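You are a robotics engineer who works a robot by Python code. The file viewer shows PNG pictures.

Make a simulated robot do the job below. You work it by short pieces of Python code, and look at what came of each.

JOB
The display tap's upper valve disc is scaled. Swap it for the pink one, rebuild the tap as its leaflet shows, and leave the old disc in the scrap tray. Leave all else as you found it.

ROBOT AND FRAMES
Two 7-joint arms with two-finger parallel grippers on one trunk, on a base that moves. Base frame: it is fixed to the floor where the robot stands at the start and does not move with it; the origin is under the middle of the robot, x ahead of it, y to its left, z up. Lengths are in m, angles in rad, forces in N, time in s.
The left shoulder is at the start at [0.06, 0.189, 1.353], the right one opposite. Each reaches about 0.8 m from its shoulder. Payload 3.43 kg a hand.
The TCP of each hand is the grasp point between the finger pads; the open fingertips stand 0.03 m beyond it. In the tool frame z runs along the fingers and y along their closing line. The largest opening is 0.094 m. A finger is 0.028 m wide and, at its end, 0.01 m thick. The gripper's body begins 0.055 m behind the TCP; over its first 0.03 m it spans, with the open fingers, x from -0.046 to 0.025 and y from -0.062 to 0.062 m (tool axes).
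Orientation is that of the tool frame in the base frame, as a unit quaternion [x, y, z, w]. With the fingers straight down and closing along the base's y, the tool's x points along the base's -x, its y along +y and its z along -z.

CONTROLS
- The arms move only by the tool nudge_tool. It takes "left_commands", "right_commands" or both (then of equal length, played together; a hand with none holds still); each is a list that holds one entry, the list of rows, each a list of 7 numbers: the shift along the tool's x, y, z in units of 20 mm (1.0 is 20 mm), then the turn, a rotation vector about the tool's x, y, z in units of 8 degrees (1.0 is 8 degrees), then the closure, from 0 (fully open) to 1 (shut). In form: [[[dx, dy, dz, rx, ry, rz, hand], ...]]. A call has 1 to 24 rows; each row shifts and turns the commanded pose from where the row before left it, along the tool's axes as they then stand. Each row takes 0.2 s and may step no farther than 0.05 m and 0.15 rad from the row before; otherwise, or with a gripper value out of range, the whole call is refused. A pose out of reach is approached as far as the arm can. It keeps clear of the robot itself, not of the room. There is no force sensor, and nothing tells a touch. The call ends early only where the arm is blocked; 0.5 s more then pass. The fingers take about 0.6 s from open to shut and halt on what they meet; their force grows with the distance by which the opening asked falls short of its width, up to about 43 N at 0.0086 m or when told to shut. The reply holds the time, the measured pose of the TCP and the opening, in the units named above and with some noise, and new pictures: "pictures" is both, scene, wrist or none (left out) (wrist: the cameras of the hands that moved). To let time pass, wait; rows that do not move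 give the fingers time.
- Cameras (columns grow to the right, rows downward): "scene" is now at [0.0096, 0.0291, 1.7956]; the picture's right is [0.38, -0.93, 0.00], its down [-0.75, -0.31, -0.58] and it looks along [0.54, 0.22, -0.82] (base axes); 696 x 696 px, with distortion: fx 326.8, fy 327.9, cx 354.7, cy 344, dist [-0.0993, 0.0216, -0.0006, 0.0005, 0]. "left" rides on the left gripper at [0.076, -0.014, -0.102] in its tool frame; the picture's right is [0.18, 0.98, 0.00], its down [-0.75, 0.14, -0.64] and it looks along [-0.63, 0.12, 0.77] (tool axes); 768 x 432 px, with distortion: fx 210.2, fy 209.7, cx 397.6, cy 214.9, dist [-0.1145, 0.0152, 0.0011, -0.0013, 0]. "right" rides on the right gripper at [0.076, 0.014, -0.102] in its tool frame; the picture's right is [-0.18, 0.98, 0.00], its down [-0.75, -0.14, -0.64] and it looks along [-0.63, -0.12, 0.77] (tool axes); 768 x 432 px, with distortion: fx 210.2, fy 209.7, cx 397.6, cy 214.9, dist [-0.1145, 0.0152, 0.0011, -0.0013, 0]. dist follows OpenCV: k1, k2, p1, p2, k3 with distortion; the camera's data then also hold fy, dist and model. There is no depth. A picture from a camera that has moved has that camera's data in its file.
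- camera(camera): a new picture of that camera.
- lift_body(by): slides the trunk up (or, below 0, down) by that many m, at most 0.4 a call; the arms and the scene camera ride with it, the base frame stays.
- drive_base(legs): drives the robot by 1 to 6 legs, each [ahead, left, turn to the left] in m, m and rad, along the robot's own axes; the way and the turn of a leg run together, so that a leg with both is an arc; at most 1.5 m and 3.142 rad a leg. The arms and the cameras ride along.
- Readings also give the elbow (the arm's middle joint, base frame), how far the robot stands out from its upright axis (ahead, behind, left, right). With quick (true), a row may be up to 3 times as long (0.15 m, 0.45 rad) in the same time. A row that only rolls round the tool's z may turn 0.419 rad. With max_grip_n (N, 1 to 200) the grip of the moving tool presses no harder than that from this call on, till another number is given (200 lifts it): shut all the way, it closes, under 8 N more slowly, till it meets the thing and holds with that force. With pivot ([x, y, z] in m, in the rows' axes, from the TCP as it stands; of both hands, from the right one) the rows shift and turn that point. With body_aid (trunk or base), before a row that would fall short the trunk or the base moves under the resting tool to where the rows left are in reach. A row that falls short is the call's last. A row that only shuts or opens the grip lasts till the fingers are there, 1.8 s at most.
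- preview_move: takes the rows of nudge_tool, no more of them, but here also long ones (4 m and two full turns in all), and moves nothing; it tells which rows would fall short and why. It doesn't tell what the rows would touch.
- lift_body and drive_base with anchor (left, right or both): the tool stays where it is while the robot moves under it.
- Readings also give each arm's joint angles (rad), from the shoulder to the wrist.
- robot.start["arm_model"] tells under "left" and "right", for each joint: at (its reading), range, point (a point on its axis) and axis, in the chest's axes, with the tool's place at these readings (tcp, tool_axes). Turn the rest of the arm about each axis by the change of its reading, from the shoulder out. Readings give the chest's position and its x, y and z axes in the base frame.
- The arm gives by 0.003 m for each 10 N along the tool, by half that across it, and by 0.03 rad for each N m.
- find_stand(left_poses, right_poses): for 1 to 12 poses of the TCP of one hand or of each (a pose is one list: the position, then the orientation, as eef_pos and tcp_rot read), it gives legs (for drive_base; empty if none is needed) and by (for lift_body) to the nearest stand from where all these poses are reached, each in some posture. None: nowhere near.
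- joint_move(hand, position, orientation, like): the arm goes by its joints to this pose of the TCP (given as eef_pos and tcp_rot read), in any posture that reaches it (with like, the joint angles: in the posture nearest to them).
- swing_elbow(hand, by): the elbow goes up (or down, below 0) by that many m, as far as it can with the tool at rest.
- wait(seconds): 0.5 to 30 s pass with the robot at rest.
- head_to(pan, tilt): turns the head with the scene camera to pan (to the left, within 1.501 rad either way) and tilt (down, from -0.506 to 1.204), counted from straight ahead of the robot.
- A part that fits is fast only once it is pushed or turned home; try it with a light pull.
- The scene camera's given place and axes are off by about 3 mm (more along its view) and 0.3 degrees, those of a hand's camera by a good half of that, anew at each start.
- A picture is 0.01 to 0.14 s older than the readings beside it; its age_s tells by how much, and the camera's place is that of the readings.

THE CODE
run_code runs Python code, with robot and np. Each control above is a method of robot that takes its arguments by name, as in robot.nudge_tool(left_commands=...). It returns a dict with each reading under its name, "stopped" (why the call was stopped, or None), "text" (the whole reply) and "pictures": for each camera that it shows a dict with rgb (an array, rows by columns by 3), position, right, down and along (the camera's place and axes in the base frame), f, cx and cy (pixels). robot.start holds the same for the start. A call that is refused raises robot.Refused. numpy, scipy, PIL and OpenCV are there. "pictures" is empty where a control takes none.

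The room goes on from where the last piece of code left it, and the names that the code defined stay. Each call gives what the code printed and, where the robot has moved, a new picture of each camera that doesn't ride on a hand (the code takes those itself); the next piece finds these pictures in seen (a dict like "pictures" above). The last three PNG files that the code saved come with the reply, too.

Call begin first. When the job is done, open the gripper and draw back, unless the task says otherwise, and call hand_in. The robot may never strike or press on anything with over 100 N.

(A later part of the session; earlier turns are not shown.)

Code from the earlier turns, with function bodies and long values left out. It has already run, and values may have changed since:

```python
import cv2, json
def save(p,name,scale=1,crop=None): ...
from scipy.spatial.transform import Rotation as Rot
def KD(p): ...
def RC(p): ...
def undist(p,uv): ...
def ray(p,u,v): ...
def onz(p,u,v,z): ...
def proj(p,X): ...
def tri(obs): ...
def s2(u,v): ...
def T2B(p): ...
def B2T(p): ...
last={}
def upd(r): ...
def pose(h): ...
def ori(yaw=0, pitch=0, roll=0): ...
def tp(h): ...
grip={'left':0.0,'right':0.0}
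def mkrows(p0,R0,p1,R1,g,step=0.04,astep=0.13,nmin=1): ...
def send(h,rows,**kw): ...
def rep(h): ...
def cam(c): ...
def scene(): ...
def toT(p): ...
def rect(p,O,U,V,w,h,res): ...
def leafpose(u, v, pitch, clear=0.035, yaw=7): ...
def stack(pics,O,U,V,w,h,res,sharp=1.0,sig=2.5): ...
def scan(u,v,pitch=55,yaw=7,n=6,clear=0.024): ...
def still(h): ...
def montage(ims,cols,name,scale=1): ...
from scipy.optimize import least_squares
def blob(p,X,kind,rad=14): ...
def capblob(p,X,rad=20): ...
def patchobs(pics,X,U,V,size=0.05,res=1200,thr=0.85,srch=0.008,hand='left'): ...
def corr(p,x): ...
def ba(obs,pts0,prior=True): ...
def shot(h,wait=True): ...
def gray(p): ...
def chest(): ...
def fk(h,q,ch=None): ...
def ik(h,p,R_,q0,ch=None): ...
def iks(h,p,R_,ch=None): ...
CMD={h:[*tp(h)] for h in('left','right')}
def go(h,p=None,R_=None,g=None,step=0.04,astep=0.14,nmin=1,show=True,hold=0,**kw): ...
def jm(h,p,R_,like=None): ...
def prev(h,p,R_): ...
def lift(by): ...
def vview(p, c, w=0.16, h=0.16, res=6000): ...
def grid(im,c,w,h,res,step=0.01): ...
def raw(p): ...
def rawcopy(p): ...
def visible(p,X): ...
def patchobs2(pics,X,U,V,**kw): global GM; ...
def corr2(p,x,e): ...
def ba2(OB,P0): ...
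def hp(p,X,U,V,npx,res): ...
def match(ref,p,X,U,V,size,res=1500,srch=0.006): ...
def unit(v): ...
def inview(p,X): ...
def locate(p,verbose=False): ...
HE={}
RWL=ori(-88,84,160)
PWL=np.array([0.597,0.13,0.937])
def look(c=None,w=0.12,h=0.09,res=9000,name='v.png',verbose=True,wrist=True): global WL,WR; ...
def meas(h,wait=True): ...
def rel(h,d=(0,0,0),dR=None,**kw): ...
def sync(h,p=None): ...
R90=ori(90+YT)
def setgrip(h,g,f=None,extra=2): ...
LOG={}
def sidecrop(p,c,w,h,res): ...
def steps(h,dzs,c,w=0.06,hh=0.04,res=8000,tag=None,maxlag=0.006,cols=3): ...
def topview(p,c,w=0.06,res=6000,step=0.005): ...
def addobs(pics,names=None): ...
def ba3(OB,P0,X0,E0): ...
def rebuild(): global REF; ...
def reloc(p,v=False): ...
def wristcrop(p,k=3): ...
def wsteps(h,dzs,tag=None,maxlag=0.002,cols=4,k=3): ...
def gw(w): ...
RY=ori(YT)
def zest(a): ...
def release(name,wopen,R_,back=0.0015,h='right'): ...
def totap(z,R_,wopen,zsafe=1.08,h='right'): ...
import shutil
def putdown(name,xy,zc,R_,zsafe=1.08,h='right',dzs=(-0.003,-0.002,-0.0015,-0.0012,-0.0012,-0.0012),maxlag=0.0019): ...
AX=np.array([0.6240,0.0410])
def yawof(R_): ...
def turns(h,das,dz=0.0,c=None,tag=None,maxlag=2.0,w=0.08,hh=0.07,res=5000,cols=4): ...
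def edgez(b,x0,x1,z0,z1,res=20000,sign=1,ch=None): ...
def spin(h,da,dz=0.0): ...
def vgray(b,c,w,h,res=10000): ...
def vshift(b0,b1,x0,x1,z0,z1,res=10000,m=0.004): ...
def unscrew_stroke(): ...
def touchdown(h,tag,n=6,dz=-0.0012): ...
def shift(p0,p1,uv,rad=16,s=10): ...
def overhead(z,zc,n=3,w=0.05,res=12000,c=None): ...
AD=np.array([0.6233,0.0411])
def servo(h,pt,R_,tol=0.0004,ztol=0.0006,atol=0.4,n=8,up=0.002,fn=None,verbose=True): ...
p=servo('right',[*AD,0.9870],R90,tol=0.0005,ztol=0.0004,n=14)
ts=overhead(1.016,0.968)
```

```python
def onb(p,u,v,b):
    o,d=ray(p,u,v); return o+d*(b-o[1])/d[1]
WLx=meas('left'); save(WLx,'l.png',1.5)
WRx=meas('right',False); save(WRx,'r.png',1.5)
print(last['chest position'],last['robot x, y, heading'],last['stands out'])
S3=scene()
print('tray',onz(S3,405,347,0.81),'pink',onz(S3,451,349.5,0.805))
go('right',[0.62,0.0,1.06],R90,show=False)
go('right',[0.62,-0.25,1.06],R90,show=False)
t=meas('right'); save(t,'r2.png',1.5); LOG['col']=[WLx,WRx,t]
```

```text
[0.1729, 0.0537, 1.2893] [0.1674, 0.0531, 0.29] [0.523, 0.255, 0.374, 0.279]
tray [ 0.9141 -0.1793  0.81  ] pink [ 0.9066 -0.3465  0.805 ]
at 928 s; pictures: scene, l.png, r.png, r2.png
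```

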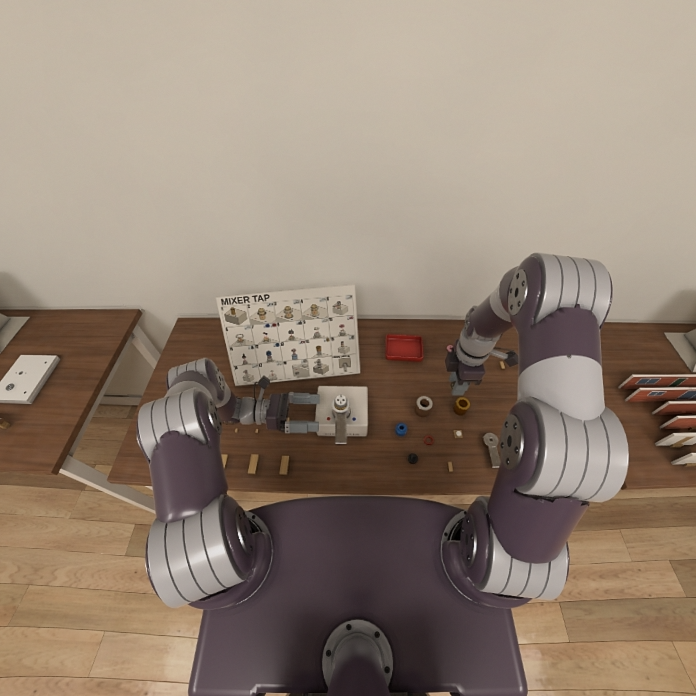

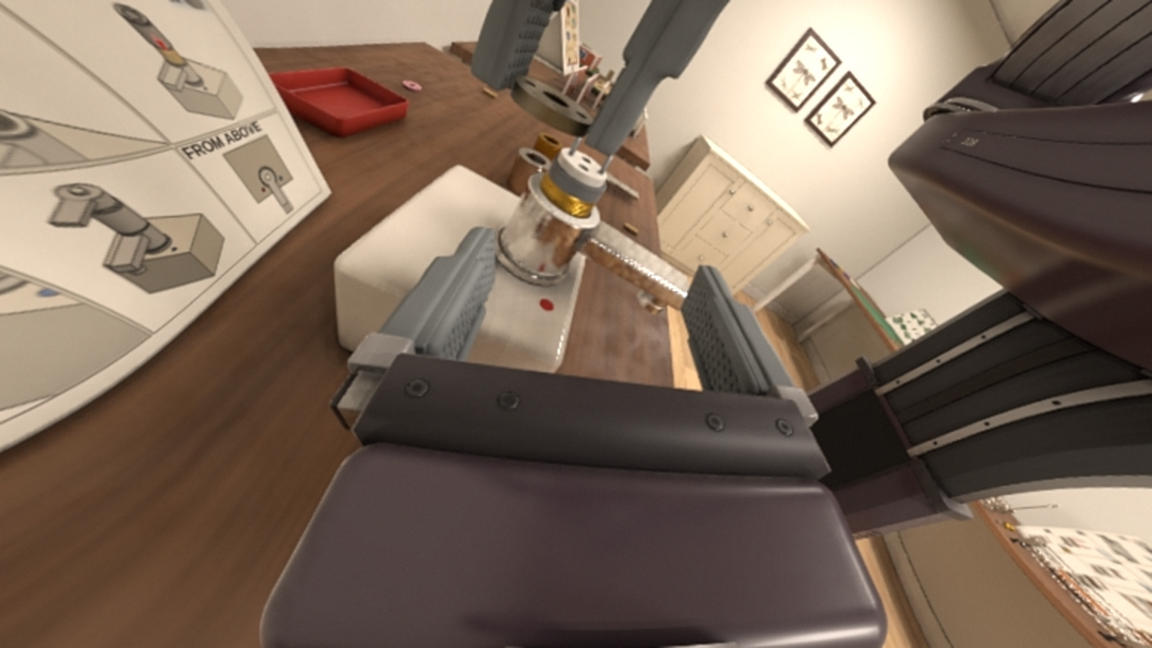

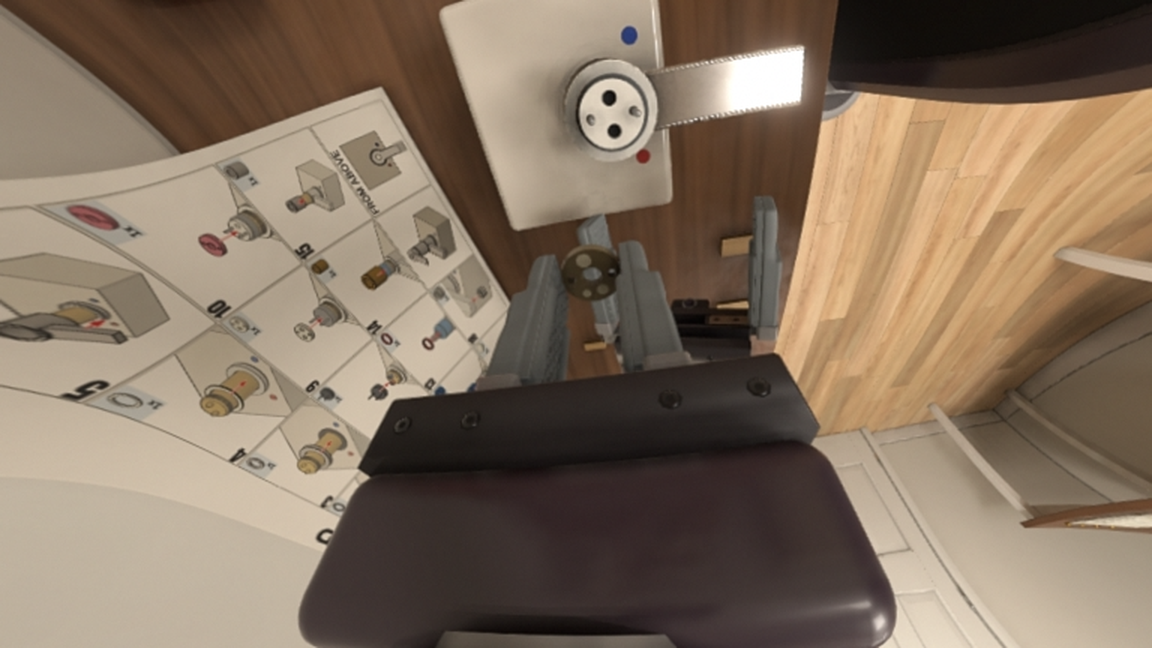

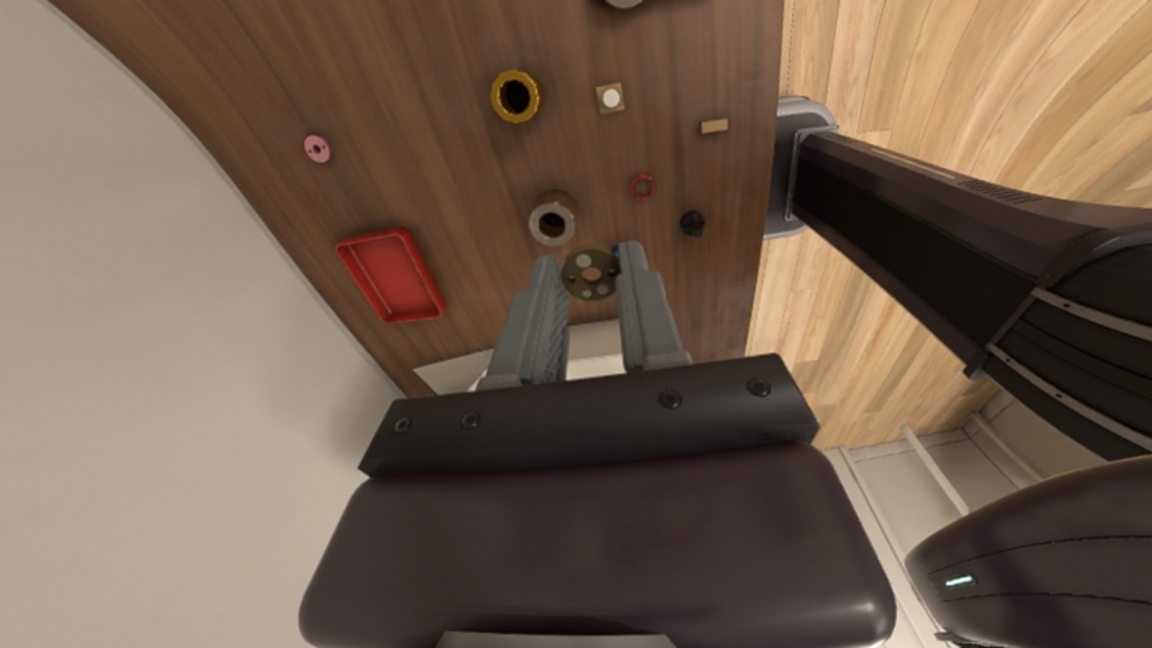

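```python
f=1/1.5
print('collar right corner',tri([(WLx,865*f,362*f),(t,1085*f,235*f)]))
print('collar left corner',tri([(WLx,965*f,512*f),(t,970*f,375*f)]))
print('rail R foot',tri([(WLx,880*f,390*f),(t,1035*f,293*f)]))
print('rail L foot',tri([(WLx,913*f,452*f),(t,990*f,347*f)]))
print('LED',tri([(WLx,968*f,142*f),(t,958*f,580*f)]))
for uv in [(890,160),(920,215),(960,262),(1010,293),(1150,370)]: print(uv,[onb(WLx,uv[0]*f,uv[1]*f,b).round(3) for b in(0.0,0.1)])
for uv in [(907,560),(950,520),(1050,475),(1140,457)]: print(uv,[onb(t,uv[0]*f,uv[1]*f,b).round(3) for b in(0.0,-0.1)])
print('pink',tri([(WLx,412*f,86*f),(t,317*f,149*f),(S3,451,349.5)]))
print('tray corners',[onz(t,u*f,v*f,0.82).round(3) for u,v in[(337,243),(408,229),(444,316),(385,322)]])
print('table edge',onz(t,780*f,80*f,0.8),onz(t,748*f,340*f,0.8))
```

```text
collar right corner (array([ 0.0708, -0.1136,  0.8934]), [0.008, 0.008])
collar left corner (array([0.0663, 0.127 , 0.9055]), [0.0099, 0.0099])
rail R foot (array([ 0.0864, -0.047 ,  0.9011]), [0.0012, 0.0012])
rail L foot (array([0.0827, 0.0521, 0.8998]), [0.0, 0.0])
LED (array([ 0.3931, -0.0268,  1.132 ]), [0.0145, 0.0145])
(890, 160) [array([0.451, 0.   , 1.065]), array([0.532, 0.1  , 1.043])]
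(920, 215) [array([0.392, 0.   , 1.059]), array([0.499, 0.1  , 1.039])]
(960, 262) [array([0.315, 0.   , 1.063]), array([0.456, 0.1  , 1.041])]
(1010, 293) [array([0.231, 0.   , 1.081]), array([0.41 , 0.1  , 1.051])]
(1150, 370) [array([-0.032,  0.   ,  1.125]), array([0.265, 0.1  , 1.076])]
(907, 560) [array([0.408, 0.   , 1.128]), array([ 0.467, -0.1  ,  1.139])]
(950, 520) [array([0.354, 0.   , 1.106]), array([ 0.43 , -0.1  ,  1.123])]
(1050, 475) [array([0.244, 0.   , 1.082]), array([ 0.353, -0.1  ,  1.107])]
(1140, 457) [array([0.172, 0.   , 1.069]), array([ 0.303, -0.1  ,  1.098])]
pink (array([ 0.9101, -0.3448,  0.803 ]), [0.0011, 0.0031, 0.0031])
tray corners [array([ 0.949, -0.239,  0.82 ]), array([ 0.845, -0.232,  0.82 ]), array([ 0.867, -0.101,  0.82 ]), array([ 0.963, -0.11 ,  0.82 ])]
table edge [ 0.4193 -0.2987  0.8   ] [0.4249 0.0577 0.8   ]
at 928 s; pictures: none, as the robot has not moved
```

```python
sync('left'); go('left',[0.60,0.21,0.97],RWL)
print(prev('left',[0.50,0.30,1.10],RWL))
go('left',[0.56,0.28,1.06],RWL); go('left',[0.50,0.30,1.10],RWL); rep('left')
go('right',[0.60,-0.25,1.06],ori(60))
def drive(legs):
    r=upd(robot.drive_base(legs=legs)); print(r['stopped'],last['robot x, y, heading'],B2T([*last['robot x, y, heading'][:2],0]),last['chest position'])
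    for h in CMD: CMD[h]=[*tp(h)]
```

```text
left at [0.5983 0.2108 0.9713] err mm [-1.7  0.8  1.3] deg [-0.06 -0.11 -0.06] w 0.0939
every row is in reach
left at [0.5587 0.2816 1.0621] err mm [-1.3  1.6  2.1] deg [0.09 0.   0.05] w 0.0939
left at [0.4982 0.3022 1.1023] err mm [-1.8  2.2  2.3] deg [ 0.04 -0.18  0.21] w 0.0939
left p [0.4982 0.3022 1.1023] z [ 0.039 -0.994 -0.105] x [ 0.343 -0.086  0.936] w 0.0939 q [0.897, 0.86, 0.62, 1.323, -2.426, -1.723, -2.574]
right at [ 0.6008 -0.2489  1.06  ] err mm [0.8 1.1 0. ] deg [-0.23  0.28 -0.01] w 0.0283
at 934 s; pictures: scene
```

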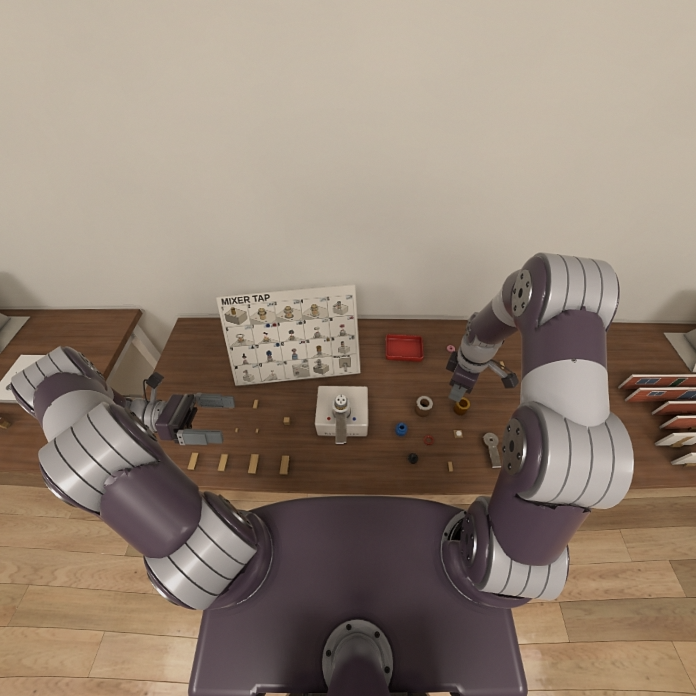

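```python
drive([[0.12,0,0]])
if not last['stopped']: drive([[0.10,0,0]])
rep('right'); rep('left')
print(prev('right',[0.905,-0.17,0.90],RY))
```

```text
None [0.2866, 0.0894, 0.292] [0.3002 0.0037 0.    ] [0.2886, 0.0885, 1.284]
None [0.3848, 0.1148, 0.29] [ 0.4016 -0.      0.    ] [0.3865, 0.117, 1.2846]
right p [ 0.8236 -0.2489  1.0593] z [-0.005 -0.004 -1.   ] x [-0.498 -0.867  0.006] w 0.0283 q [0.166, 0.419, 0.532, 1.728, -0.007, 0.464, -1.208]
left p [0.7234 0.3027 1.1009] z [ 0.033 -0.994 -0.103] x [ 0.35  -0.086  0.933] w 0.0939 q [0.895, 0.864, 0.618, 1.321, -2.428, -1.726, -2.569]
every row is in reach
at 937 s; pictures: scene
```

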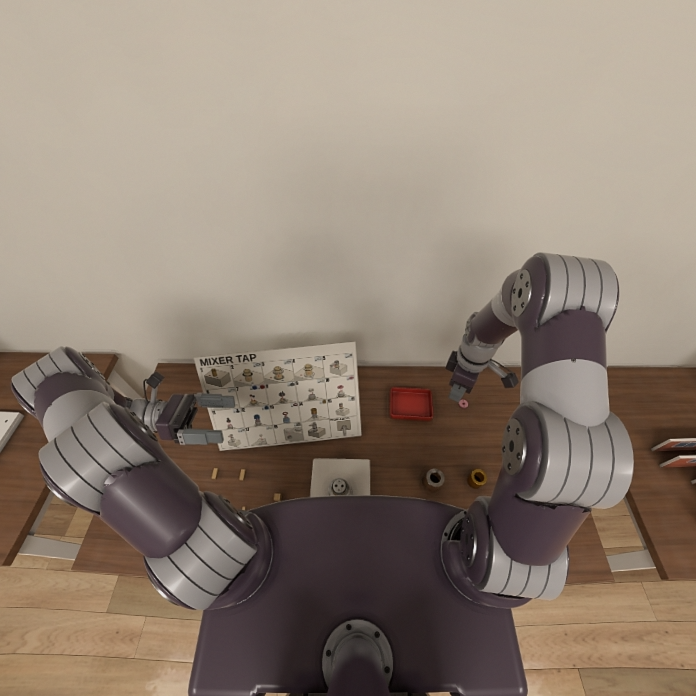

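```python
go('right',[0.88,-0.18,0.98],RY)
go('right',[0.93,-0.175,0.93],RY); t1=meas('right')
go('right',[0.905,-0.175,0.89],RY); t2=meas('right'); print(t1['nf'],t2['nf'],last['chest position'])
montage([topview(t1,[0.905,-0.172,0.822],0.2,3000,0.01),topview(t2,[0.905,-0.172,0.822],0.2,3000,0.01)],2,'m.png')
save(t2,'r.png',1.5)
```

```text
right at [ 0.8782 -0.1786  0.9816] err mm [-1.8  1.4  1.6] deg [-0.05 -0.34 -0.04] w 0.0283
right at [ 0.9287 -0.173   0.9313] err mm [-1.3  2.   1.3] deg [-0.03 -0.23 -0.04] w 0.0283
right at [ 0.9032 -0.1737  0.8893] err mm [-1.8  1.3 -0.7] deg [-0.05 -0.34 -0.04] w 0.0283
0 0 [0.3837, 0.1162, 1.2835]
at 943 s; pictures: scene, m.png, r.png
```

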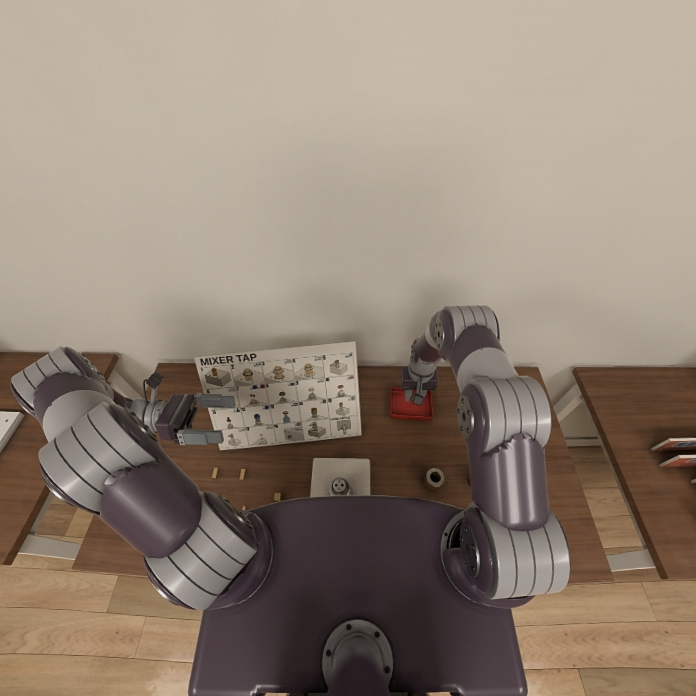

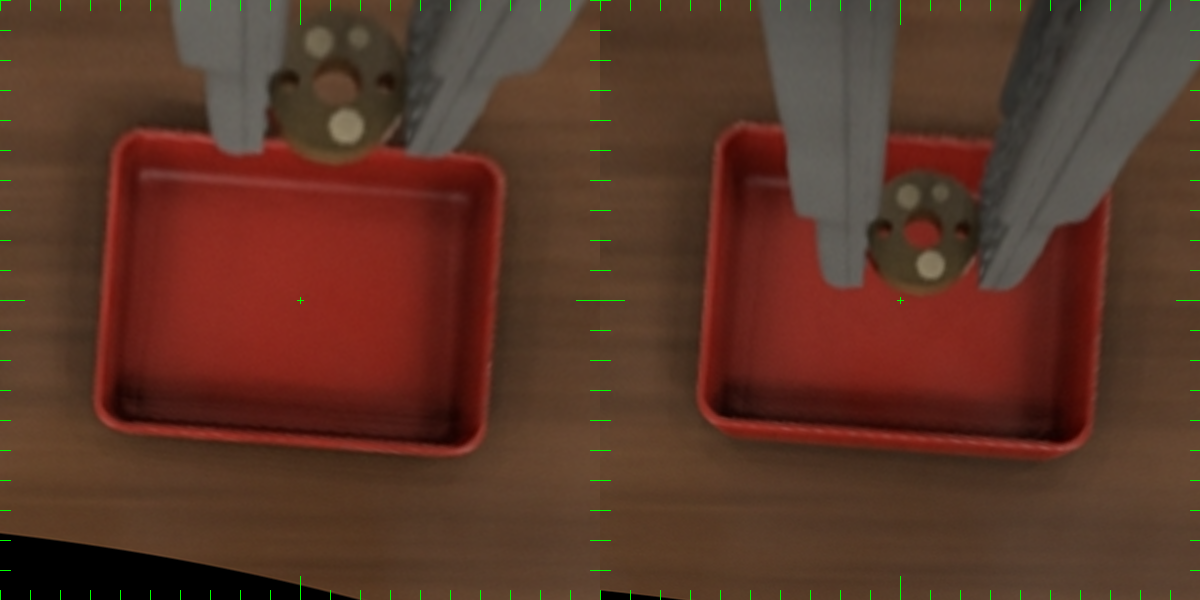

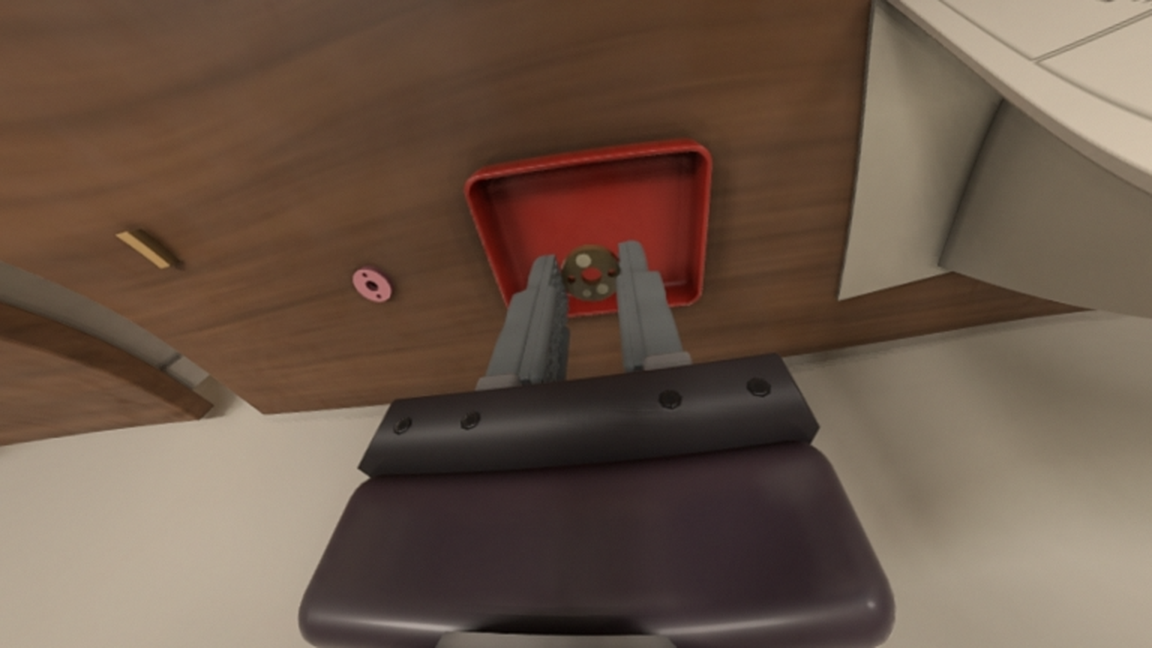

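```python
sync('right',t2)
go('right',[0.906,-0.172,0.86],RY); go('right',[0.906,-0.172,0.841],RY,nmin=3)
a=touchdown('right','tray',n=8,dz=-0.0015)
save(wristcrop(a,4),'m.png')
```

```text
right at [ 0.9049 -0.1731  0.8598] err mm [-1.1 -1.1 -0.2] deg [-0.1   0.13 -0.04] w 0.0283
right at [ 0.9056 -0.1734  0.8403] err mm [-0.4 -1.4 -0.7] deg [-0.08  0.24 -0.04] w 0.0283
cmd 0.8395 vp [ 0.9052 -0.1725  0.8402] read [ 0.9043 -0.1729  0.8396] moved 1.7 nf 0
cmd 0.8380 vp [ 0.9065 -0.174   0.8386] read [ 0.9064 -0.1716  0.8397] moved 2.4 nf 0
cmd 0.8365 vp [ 0.9062 -0.1724  0.8362] read [ 0.9064 -0.1722  0.8371] moved 2.7 nf 0
cmd 0.8350 vp [ 0.9051 -0.1718  0.8354] read [ 0.9055 -0.1734  0.8361] moved 1.8 nf 0
cmd 0.8335 vp [ 0.9045 -0.173   0.8343] read [ 0.9069 -0.1725  0.8348] moved 2.1 nf 0
cmd 0.8320 vp [ 0.9045 -0.1731  0.8343] read [ 0.9069 -0.1725  0.8348] moved 0.0 nf 0
right at [ 0.9071 -0.1726  0.8343] err mm [ 1.1 -0.6  3.8] deg [-0.1   0.13 -0.04] w 0.0283
cmd 0.8305 vp [ 0.906  -0.1724  0.8335] read [ 0.9047 -0.1736  0.8344] moved 2.4 nf 0
right at [ 0.9048 -0.1736  0.8342] err mm [-1.2 -1.6  5.2] deg [-0.1   0.13 -0.04] w 0.0281
cmd 0.8290 vp [ 0.9068 -0.1727  0.834 ] read [ 0.9048 -0.1737  0.8341] moved 0.3 nf 0
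no clear contact
at 955 s; pictures: scene, m.png
```

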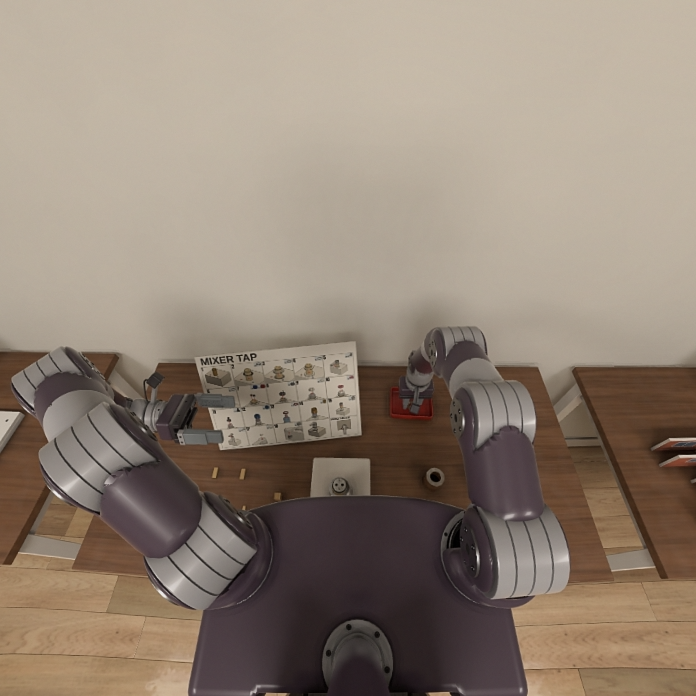

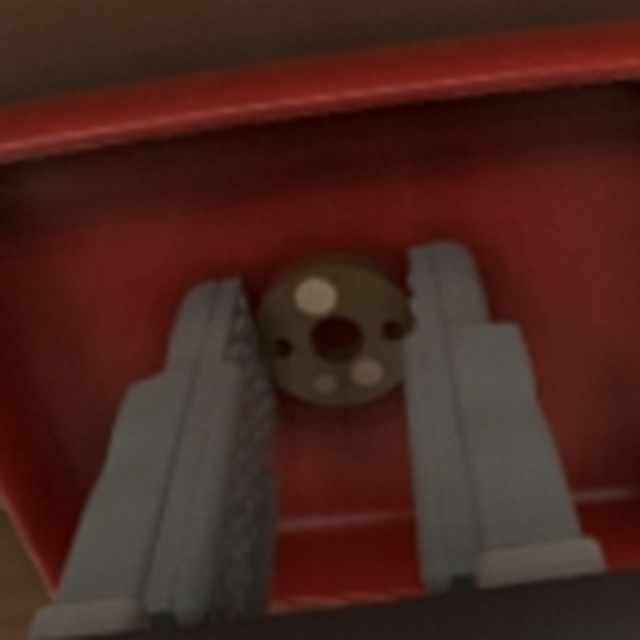

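```python
release('old',0.044,RY,0.0048); shutil.copy('m.png','r.png')
PK=np.array([0.9101,-0.3448])
go('right',[0.90,-0.26,0.92],RY,show=False)
pk=[]
for yaw,d,z in [(0,(0.0,0),0.87),(0,(-0.02,0),0.85),(45,(0,0),0.865),(90,(0.017,0.0775),0.86),(90,(0.017,0.06),0.85),(90,(0,0),0.865),(130,(0,0),0.86)]:
    go('right',[*(PK+d),z],ori(yaw),show=False); pk.append(meas('right'))
montage([topview(t,[*PK,0.805],0.05,9000) for t in pk],4,'m.png'); print([t['nf'] for t in pk])
```

```text
right width 0.0441
old [ 0.9054 -0.1727  0.8348]
right at [ 0.9099 -0.3484  0.872 ] err mm [-0.2 -3.6  2. ] deg [ 0.36  0.06 -0.29] w 0.0441
right at [ 0.8926 -0.3475  0.8523] err mm [ 2.5 -2.7  2.3] deg [0.37 0.18 0.07] w 0.0441
[0, 0, 1, 0, 0, 0, 0]
at 974 s; pictures: scene, r.png, m.png
```

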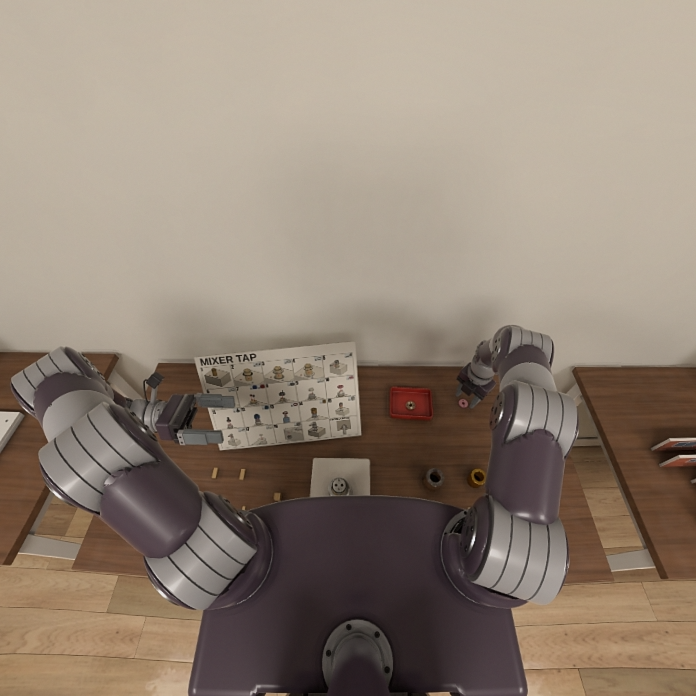

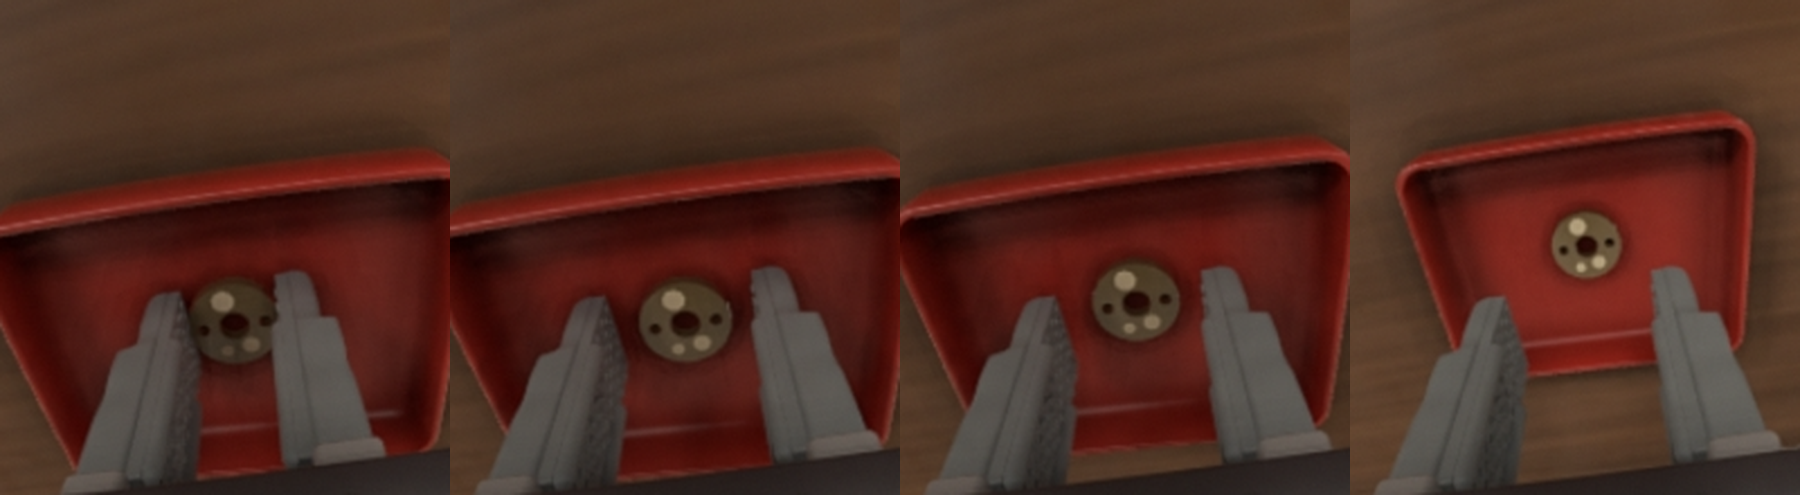

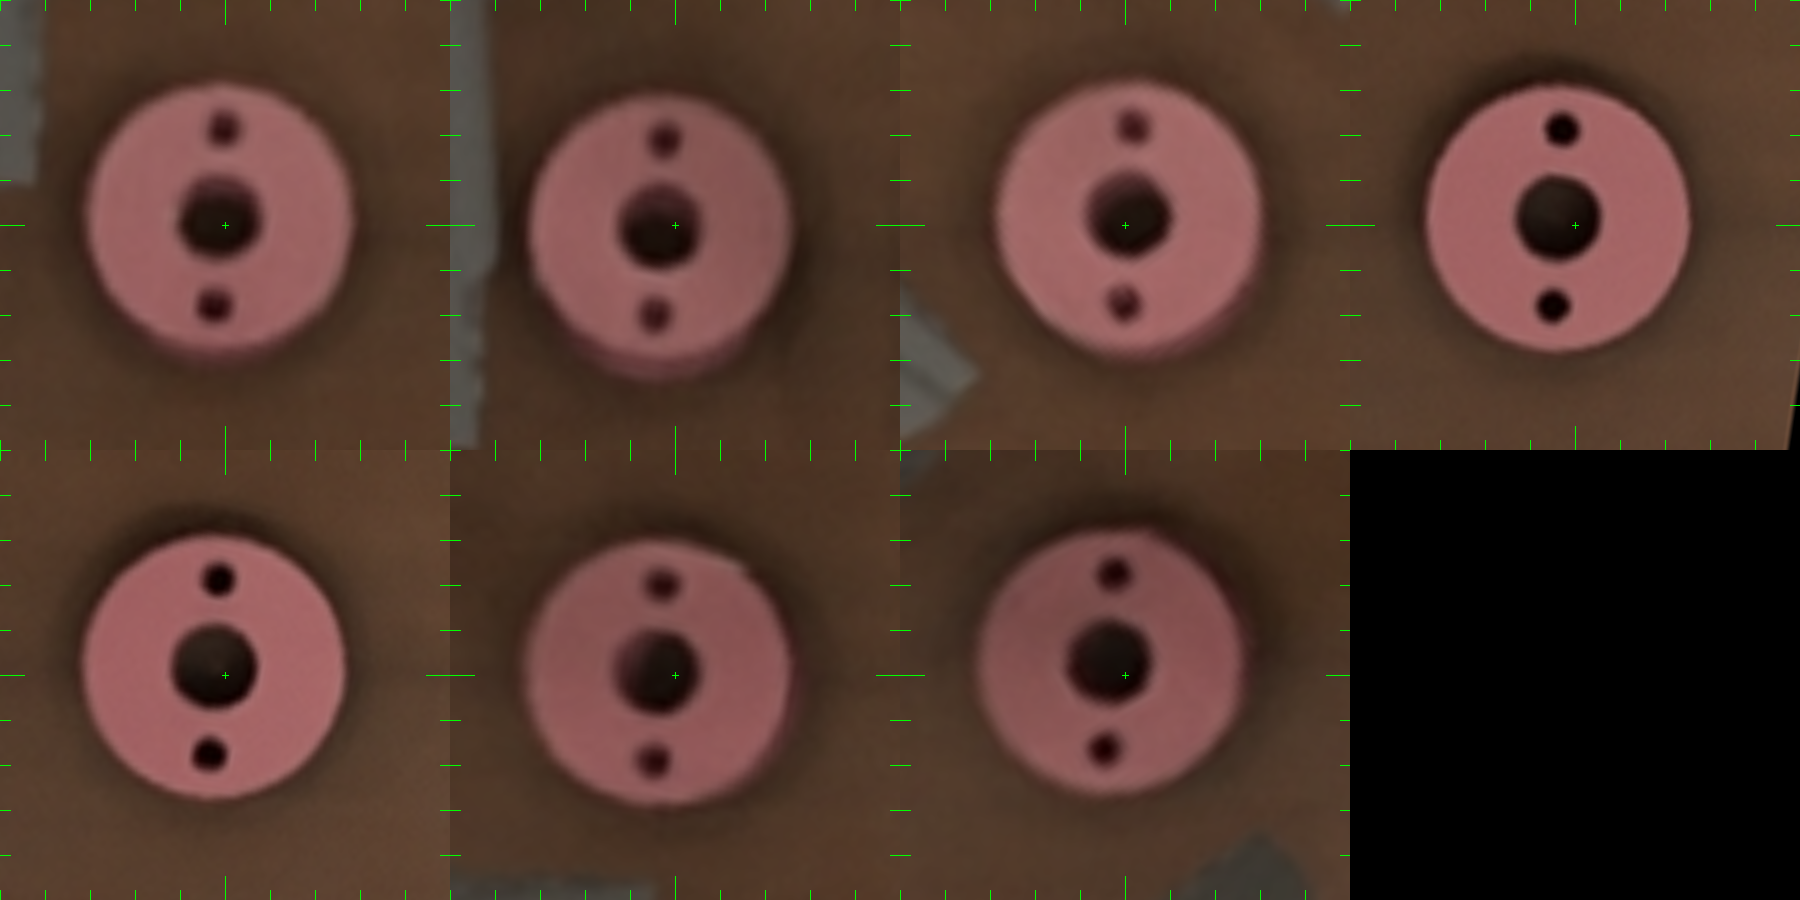

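```python
def pinkfit(p,c,z,ang=None,res=10000,w=0.05):
    # centre and hole line of the pink disc on the plane z (table frame)
    c=np.array([c[0],c[1],z]); U=np.array([0,-1.,0]);V=np.array([1.,0,0])
    im=rect(p,c-w/2*U-w/2*V,U,V,w+1e-9,w+1e-9,res).astype(np.float32); n=im.shape[0]
    s=cv2.GaussianBlur(im[...,0],(0,0),2)
    yy,xx=np.mgrid[:n,:n]; A=(n/2-(yy+.5))/res; Bv=(n/2-(xx+.5))/res
    def tmpl(da,db,an):
        a=A-da;b=Bv-db; sg=lambda d:1/(1+np.exp(np.clip(d/0.0003,-30,30)))
        r=np.hypot(a,b); ux,uy=np.cos(an)*0.0098,np.sin(an)*0.0098
        return sg(r-0.0146)*(1-sg(r-0.0047))*(1-sg(np.hypot(a-ux,b-uy)-0.0019))*(1-sg(np.hypot(a+ux,b+uy)-0.0019)), r
    an0=np.radians(-2 if ang is None else ang)
    T,_=tmpl(0,0,an0); k=int(0.016*res); T=T[n//2-k:n//2+k,n//2-k:n//2+k].astype(np.float32)
    pinkness=cv2.GaussianBlur(im[...,0]-im[...,1]+0.5*im[...,2],(0,0),2)
    cc=cv2.matchTemplate(pinkness,T,cv2.TM_CCOEFF_NORMED); j,i=np.unravel_index(cc.argmax(),cc.shape)
    x0=np.array([(n/2-(j+k))/res,(n/2-(i+k))/res,an0]); _,r=tmpl(*x0); m=(r<0.0128); m[1::2]=False; m[:,1::2]=False
    def res_(x):
        t=tmpl(*x[:3])[0][m]; M=np.stack([t,np.ones_like(t),A[m]*t*100,Bv[m]*t*100],1); co=np.linalg.lstsq(M,s[m],rcond=None)[0]; return M@co-s[m]
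    o=least_squares(res_,x0,x_scale=[1e-3,1e-3,0.1],diff_step=None,jac='3-point')
    return c[:2]+o.x[:2],np.degrees(o.x[2]),cc.max()
for t in pk: print(pinkfit(t,PK,0.805,-3))
PK=np.mean([pinkfit(t,PK,0.805,-3)[0] for t in pk],0); print(PK)
RP=ori(86.9)
go('right',[*PK,0.86],RP,show=False); sync('right'); go('right',[*PK,0.845],RP,show=False)
def fpink(zt):
    def fn(p):
        c,an,q=pinkfit(p,PK,0.805,-3); return np.array([*(c-p['vp'][:2]),zt-(p['vp'][2]+p['tp'][2])/2])
    return fn
p=servo('right',[*PK,0.836],RP,tol=0.0007,ztol=0.001,n=8,fn=fpink(0.836))
save(wristcrop(p,4),'m.png')
```

```text
(array([ 0.9108, -0.3442]), np.float64(-3.029025719531139), np.float32(0.98104644))
(array([ 0.9097, -0.3432]), np.float64(-3.2032622148014247), np.float32(0.9590069))
(array([ 0.911 , -0.3453]), np.float64(-2.8012209333183993), np.float32(0.97510403))
(array([ 0.9108, -0.3429]), np.float64(-3.0686401750928796), np.float32(0.9838605))
(array([ 0.9109, -0.3436]), np.float64(-2.941960557100312), np.float32(0.98347604))
(array([ 0.9103, -0.343 ]), np.float64(-2.7123773776322384), np.float32(0.9742227))
(array([ 0.9115, -0.3431]), np.float64(-3.0740505143943824), np.float32(0.96346134))
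[ 0.9107 -0.3436]
  servo 0 e [-1.24 -0.33 -9.23] deg [-0.22  0.14 -0.12] nf 0 
  servo 1 e [ 0.65  0.84 -0.77] deg [-0.22  0.06 -0.08] nf 0 
  servo 2 e [-0.28 -0.11 -0.31] deg [ 0.32 -0.   -0.15] nf 0 OK
at 980 s; pictures: scene, m.png
```

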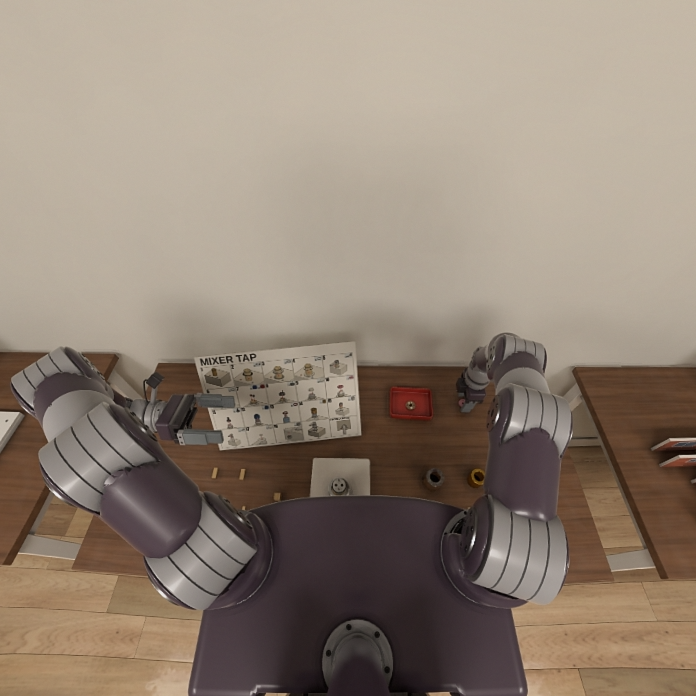

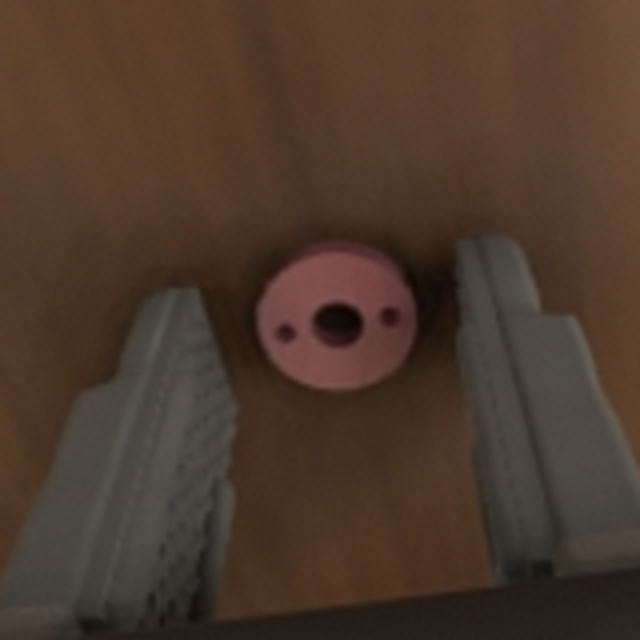

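```python
pp=p
for dz in(-0.003,-0.002,-0.0012,-0.001):
    rel('right',(0,0,dz),nmin=2); a=meas('right'); c,an,q=pinkfit(a,PK,0.805,-3)
    print('cmd %.4f'%CMD['right'][0][2],'z %.4f %.4f'%(a['vp'][2],a['tp'][2]),'disc-vp',((c-a['vp'][:2])*1e3).round(2),'ang %.2f'%(an-(yawof(a['vR'])-90)),'px',shift(pp,a,(394,181),16).round(2)); pp=a
```

```text
cmd 0.8329 z 0.8334 0.8322 disc-vp [ 0.13 -0.51] ang -0.81 px [-0.68  1.6   0.97]
cmd 0.8309 z 0.8318 0.8310 disc-vp [0.21 0.27] ang -0.42 px [0.15 2.11 0.99]
cmd 0.8297 z 0.8298 0.8289 disc-vp [ 0.15 -0.55] ang -0.86 px [-0.32  0.45  0.98]
cmd 0.8287 z 0.8312 0.8303 disc-vp [-0.31  0.37] ang -0.76 px [ 0.95 -0.13  0.99]
at 985 s; pictures: scene
```

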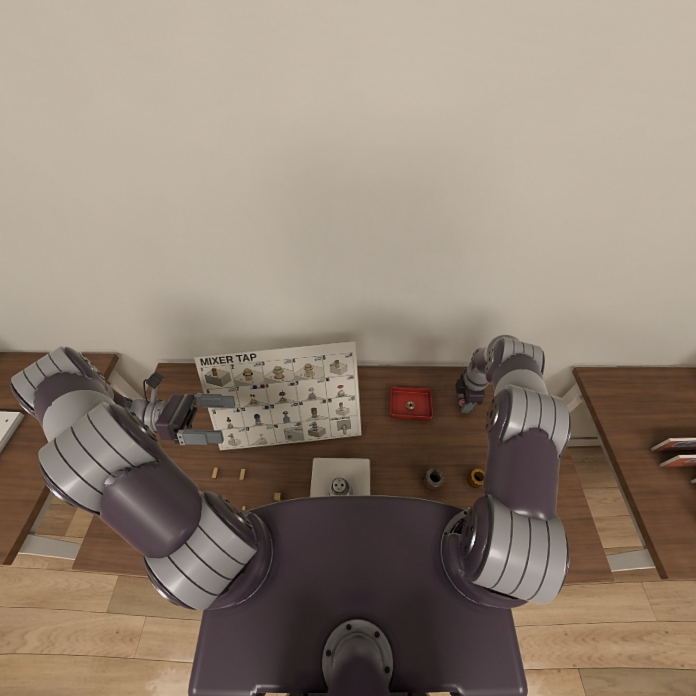

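```python
rel('right',(0,0,0.0014),nmin=2); a=meas('right'); print(shift(pp,a,(394,181),16).round(2))
setgrip('right',1.0,18,4); g0=meas('right')
rel('right',(0,0,0.01),nmin=3); g1=meas('right')
rel('right',(0,0,0.05),nmin=3); g2=meas('right')
print(g0['w'],g2['w'],shift(g0,g2,(394,181),14).round(2))
montage([wristcrop(t,4) for t in(g0,g2,LOG['old'][-1][0])],3,'m.png')
def toolpic(p):
    # the picture with its camera pose in a frame with the TCP at the origin, tool axes as R90 with no tap yaw
    Rc,tc=HE[p['hand']]; q=dict(p); R_=ori(90); q['position']=R_@tc; q['right'],q['down'],q['along']=(R_@Rc).T; return q
print(pinkfit(toolpic(g2),(0,0),-0.0251,0))
```

```text
[0.08 0.87 0.99]
right width 0.0282
0.0282 0.0282 [-0.2   2.18  0.64]
(array([-0.0004, -0.0009]), np.float64(4.6266277184045554), np.float32(0.41230854))
at 991 s; pictures: scene, m.png
```

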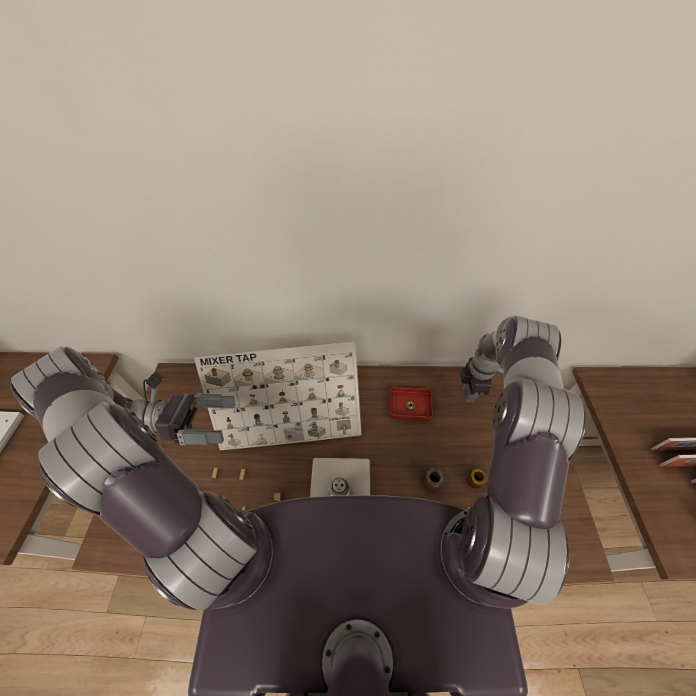

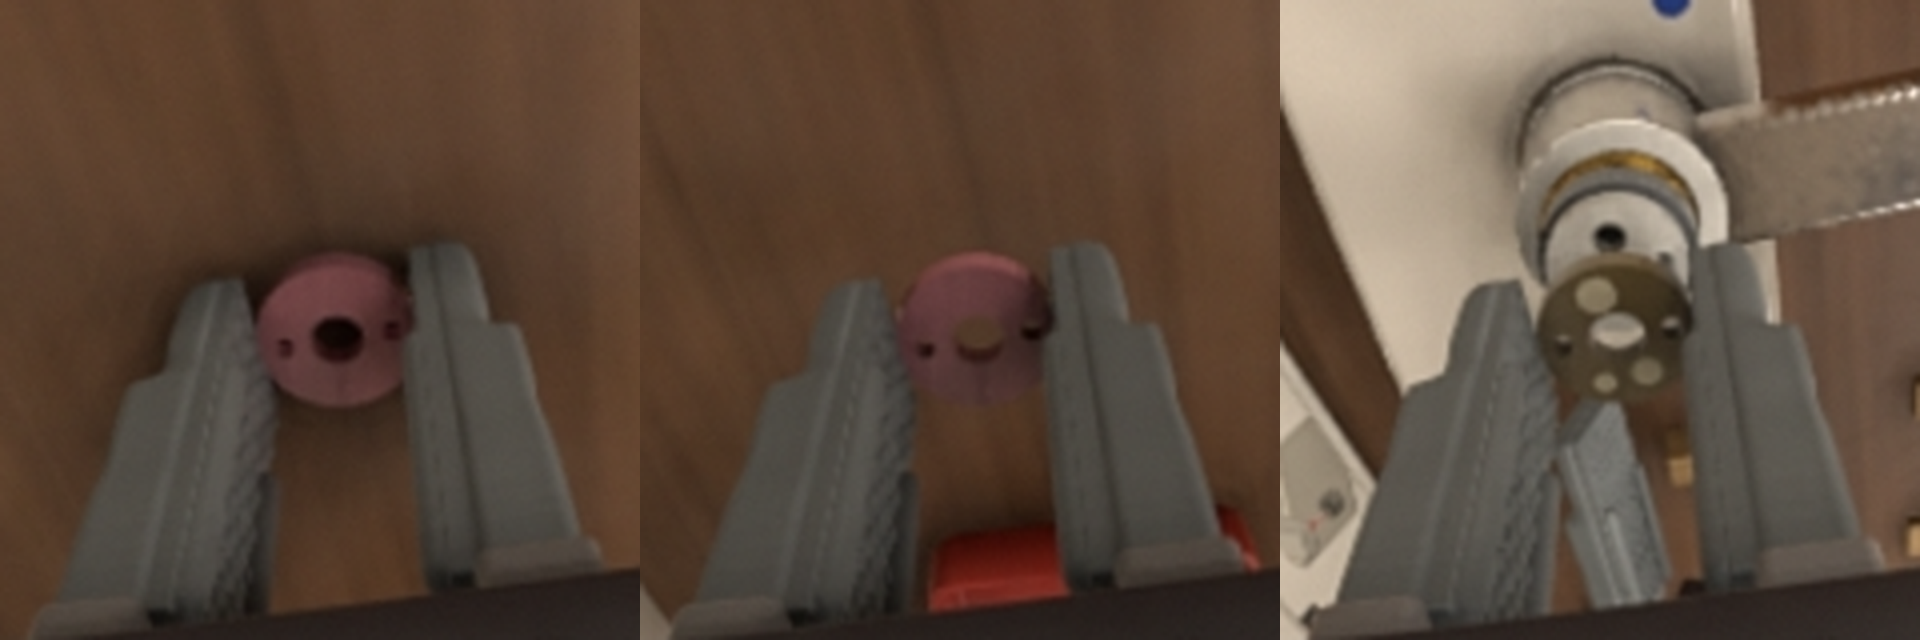

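```python
print('pink in hand',pinkfit(toolpic(g0),(0,0),-0.0251,0))
go('right',[0.88,-0.32,1.0],RP,show=False); go('right',[0.82,-0.25,1.06],R90)
drive([[-0.225,0,0]])
rep('right'); rep('left')
go('left',[0.56,0.28,1.06],RWL); sync('left'); go('left',[0.60,0.21,0.97],RWL); sync('left'); go('left',PWL,RWL); sync('left'); go('left',PWL,RWL); rep('left')
```

```text
pink in hand (array([-0.0005, -0.0005]), np.float64(0.0636215332175647), np.float32(0.81254077))
right at [ 0.8195 -0.2487  1.0609] err mm [-0.5  1.3  0.9] deg [-0.09 -0.07 -0.23] w 0.0282
None [0.1719, 0.0532, 0.293] [0.1799 0.0018 0.    ] [0.1714, 0.0525, 1.2831]
right p [ 0.5963 -0.2484  1.0609] z [ 0.002 -0.003 -1.   ] x [-0.021 -1.     0.003] w 0.0282 q [0.171, 0.386, 0.583, 1.707, -0.003, 0.464, -1.717]
left p [0.4972 0.3022 1.1007] z [ 0.034 -0.994 -0.102] x [ 0.345 -0.084  0.935] w 0.0939 q [0.895, 0.864, 0.618, 1.321, -2.428, -1.724, -2.571]
left at [0.5592 0.2817 1.0621] err mm [-0.8  1.7  2.1] deg [-0.17  0.14 -0.15] w 0.0939
left at [0.6019 0.2082 0.9697] err mm [ 1.9 -1.8 -0.3] deg [-0.14  0.27 -0.13] w 0.0939
left at [0.5974 0.1268 0.9374] err mm [ 0.4 -3.2  0.4] deg [ 0.39 -0.11  0.15] w 0.0939
left at [0.5978 0.1277 0.9386] err mm [ 0.8 -2.3  1.6] deg [0.02 0.35 0.08] w 0.0939
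left p [0.5978 0.1277 0.9386] z [ 0.035 -0.994 -0.105] x [ 0.351 -0.086  0.932] w 0.0939 q [0.387, 1.389, 0.59, 0.953, -1.939, -1.541, -2.594]
at 1001 s; pictures: scene
```

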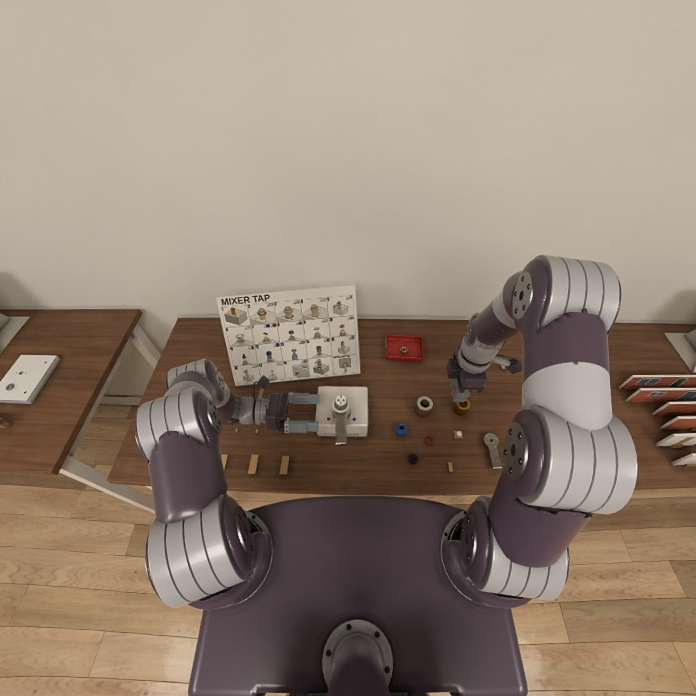

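```python
RPI=ori(90-1.1)
totap(1.02,RPI,None,zsafe=1.06)
TP=np.array([0.6233,0.0411])
sync('right'); go('right',[*TP,1.004],RPI,show=False)
p=servo('right',[*TP,1.0005],RPI,tol=0.0004,ztol=0.0007,n=12)
look([*AX,0.964],0.05,0.04,18000); LOG['pink']=[(WR,WL)]
```

```text
right at [0.6273 0.0386 1.059 ] err mm [ 3.3 -2.4 -1. ] deg [0.09 0.07 0.01] w 0.0282
  servo 0 e [ 1.29  0.68 -3.48] deg [ 0.08  0.28 -0.1 ] nf 9 
  servo 1 e [-0.18 -0.1  -0.71] deg [-0.01  0.26 -0.1 ] nf 9 
  servo 2 e [-0.32  0.31 -0.31] deg [ 0.06  0.25 -0.08] nf 9 
  servo 3 e [0.09 0.25 0.5 ] deg [ 0.14 -0.35 -0.09] nf 9 OK
['l30', 'l40', 'red'] off [ 0.89 -0.99  0.45 -0.02  0.14  0.19] sd [0.22 0.22 0.21] rms 0.082
['blue', 'l23', 'l30', 'l31', 'l32', 'l33', 'l40', 'l41', 'l42'] off [ 0.5   0.17  0.35  0.08 -0.14  0.19] sd [0.2  0.17 0.21] rms 0.08600000000000001
right vp [0.6232 0.0408 1.    ] read [0.6227 0.0404 1.    ] cmd [0.6233 0.0411 1.0005] w 0.0282
at 1012 s; pictures: scene, v.png
```

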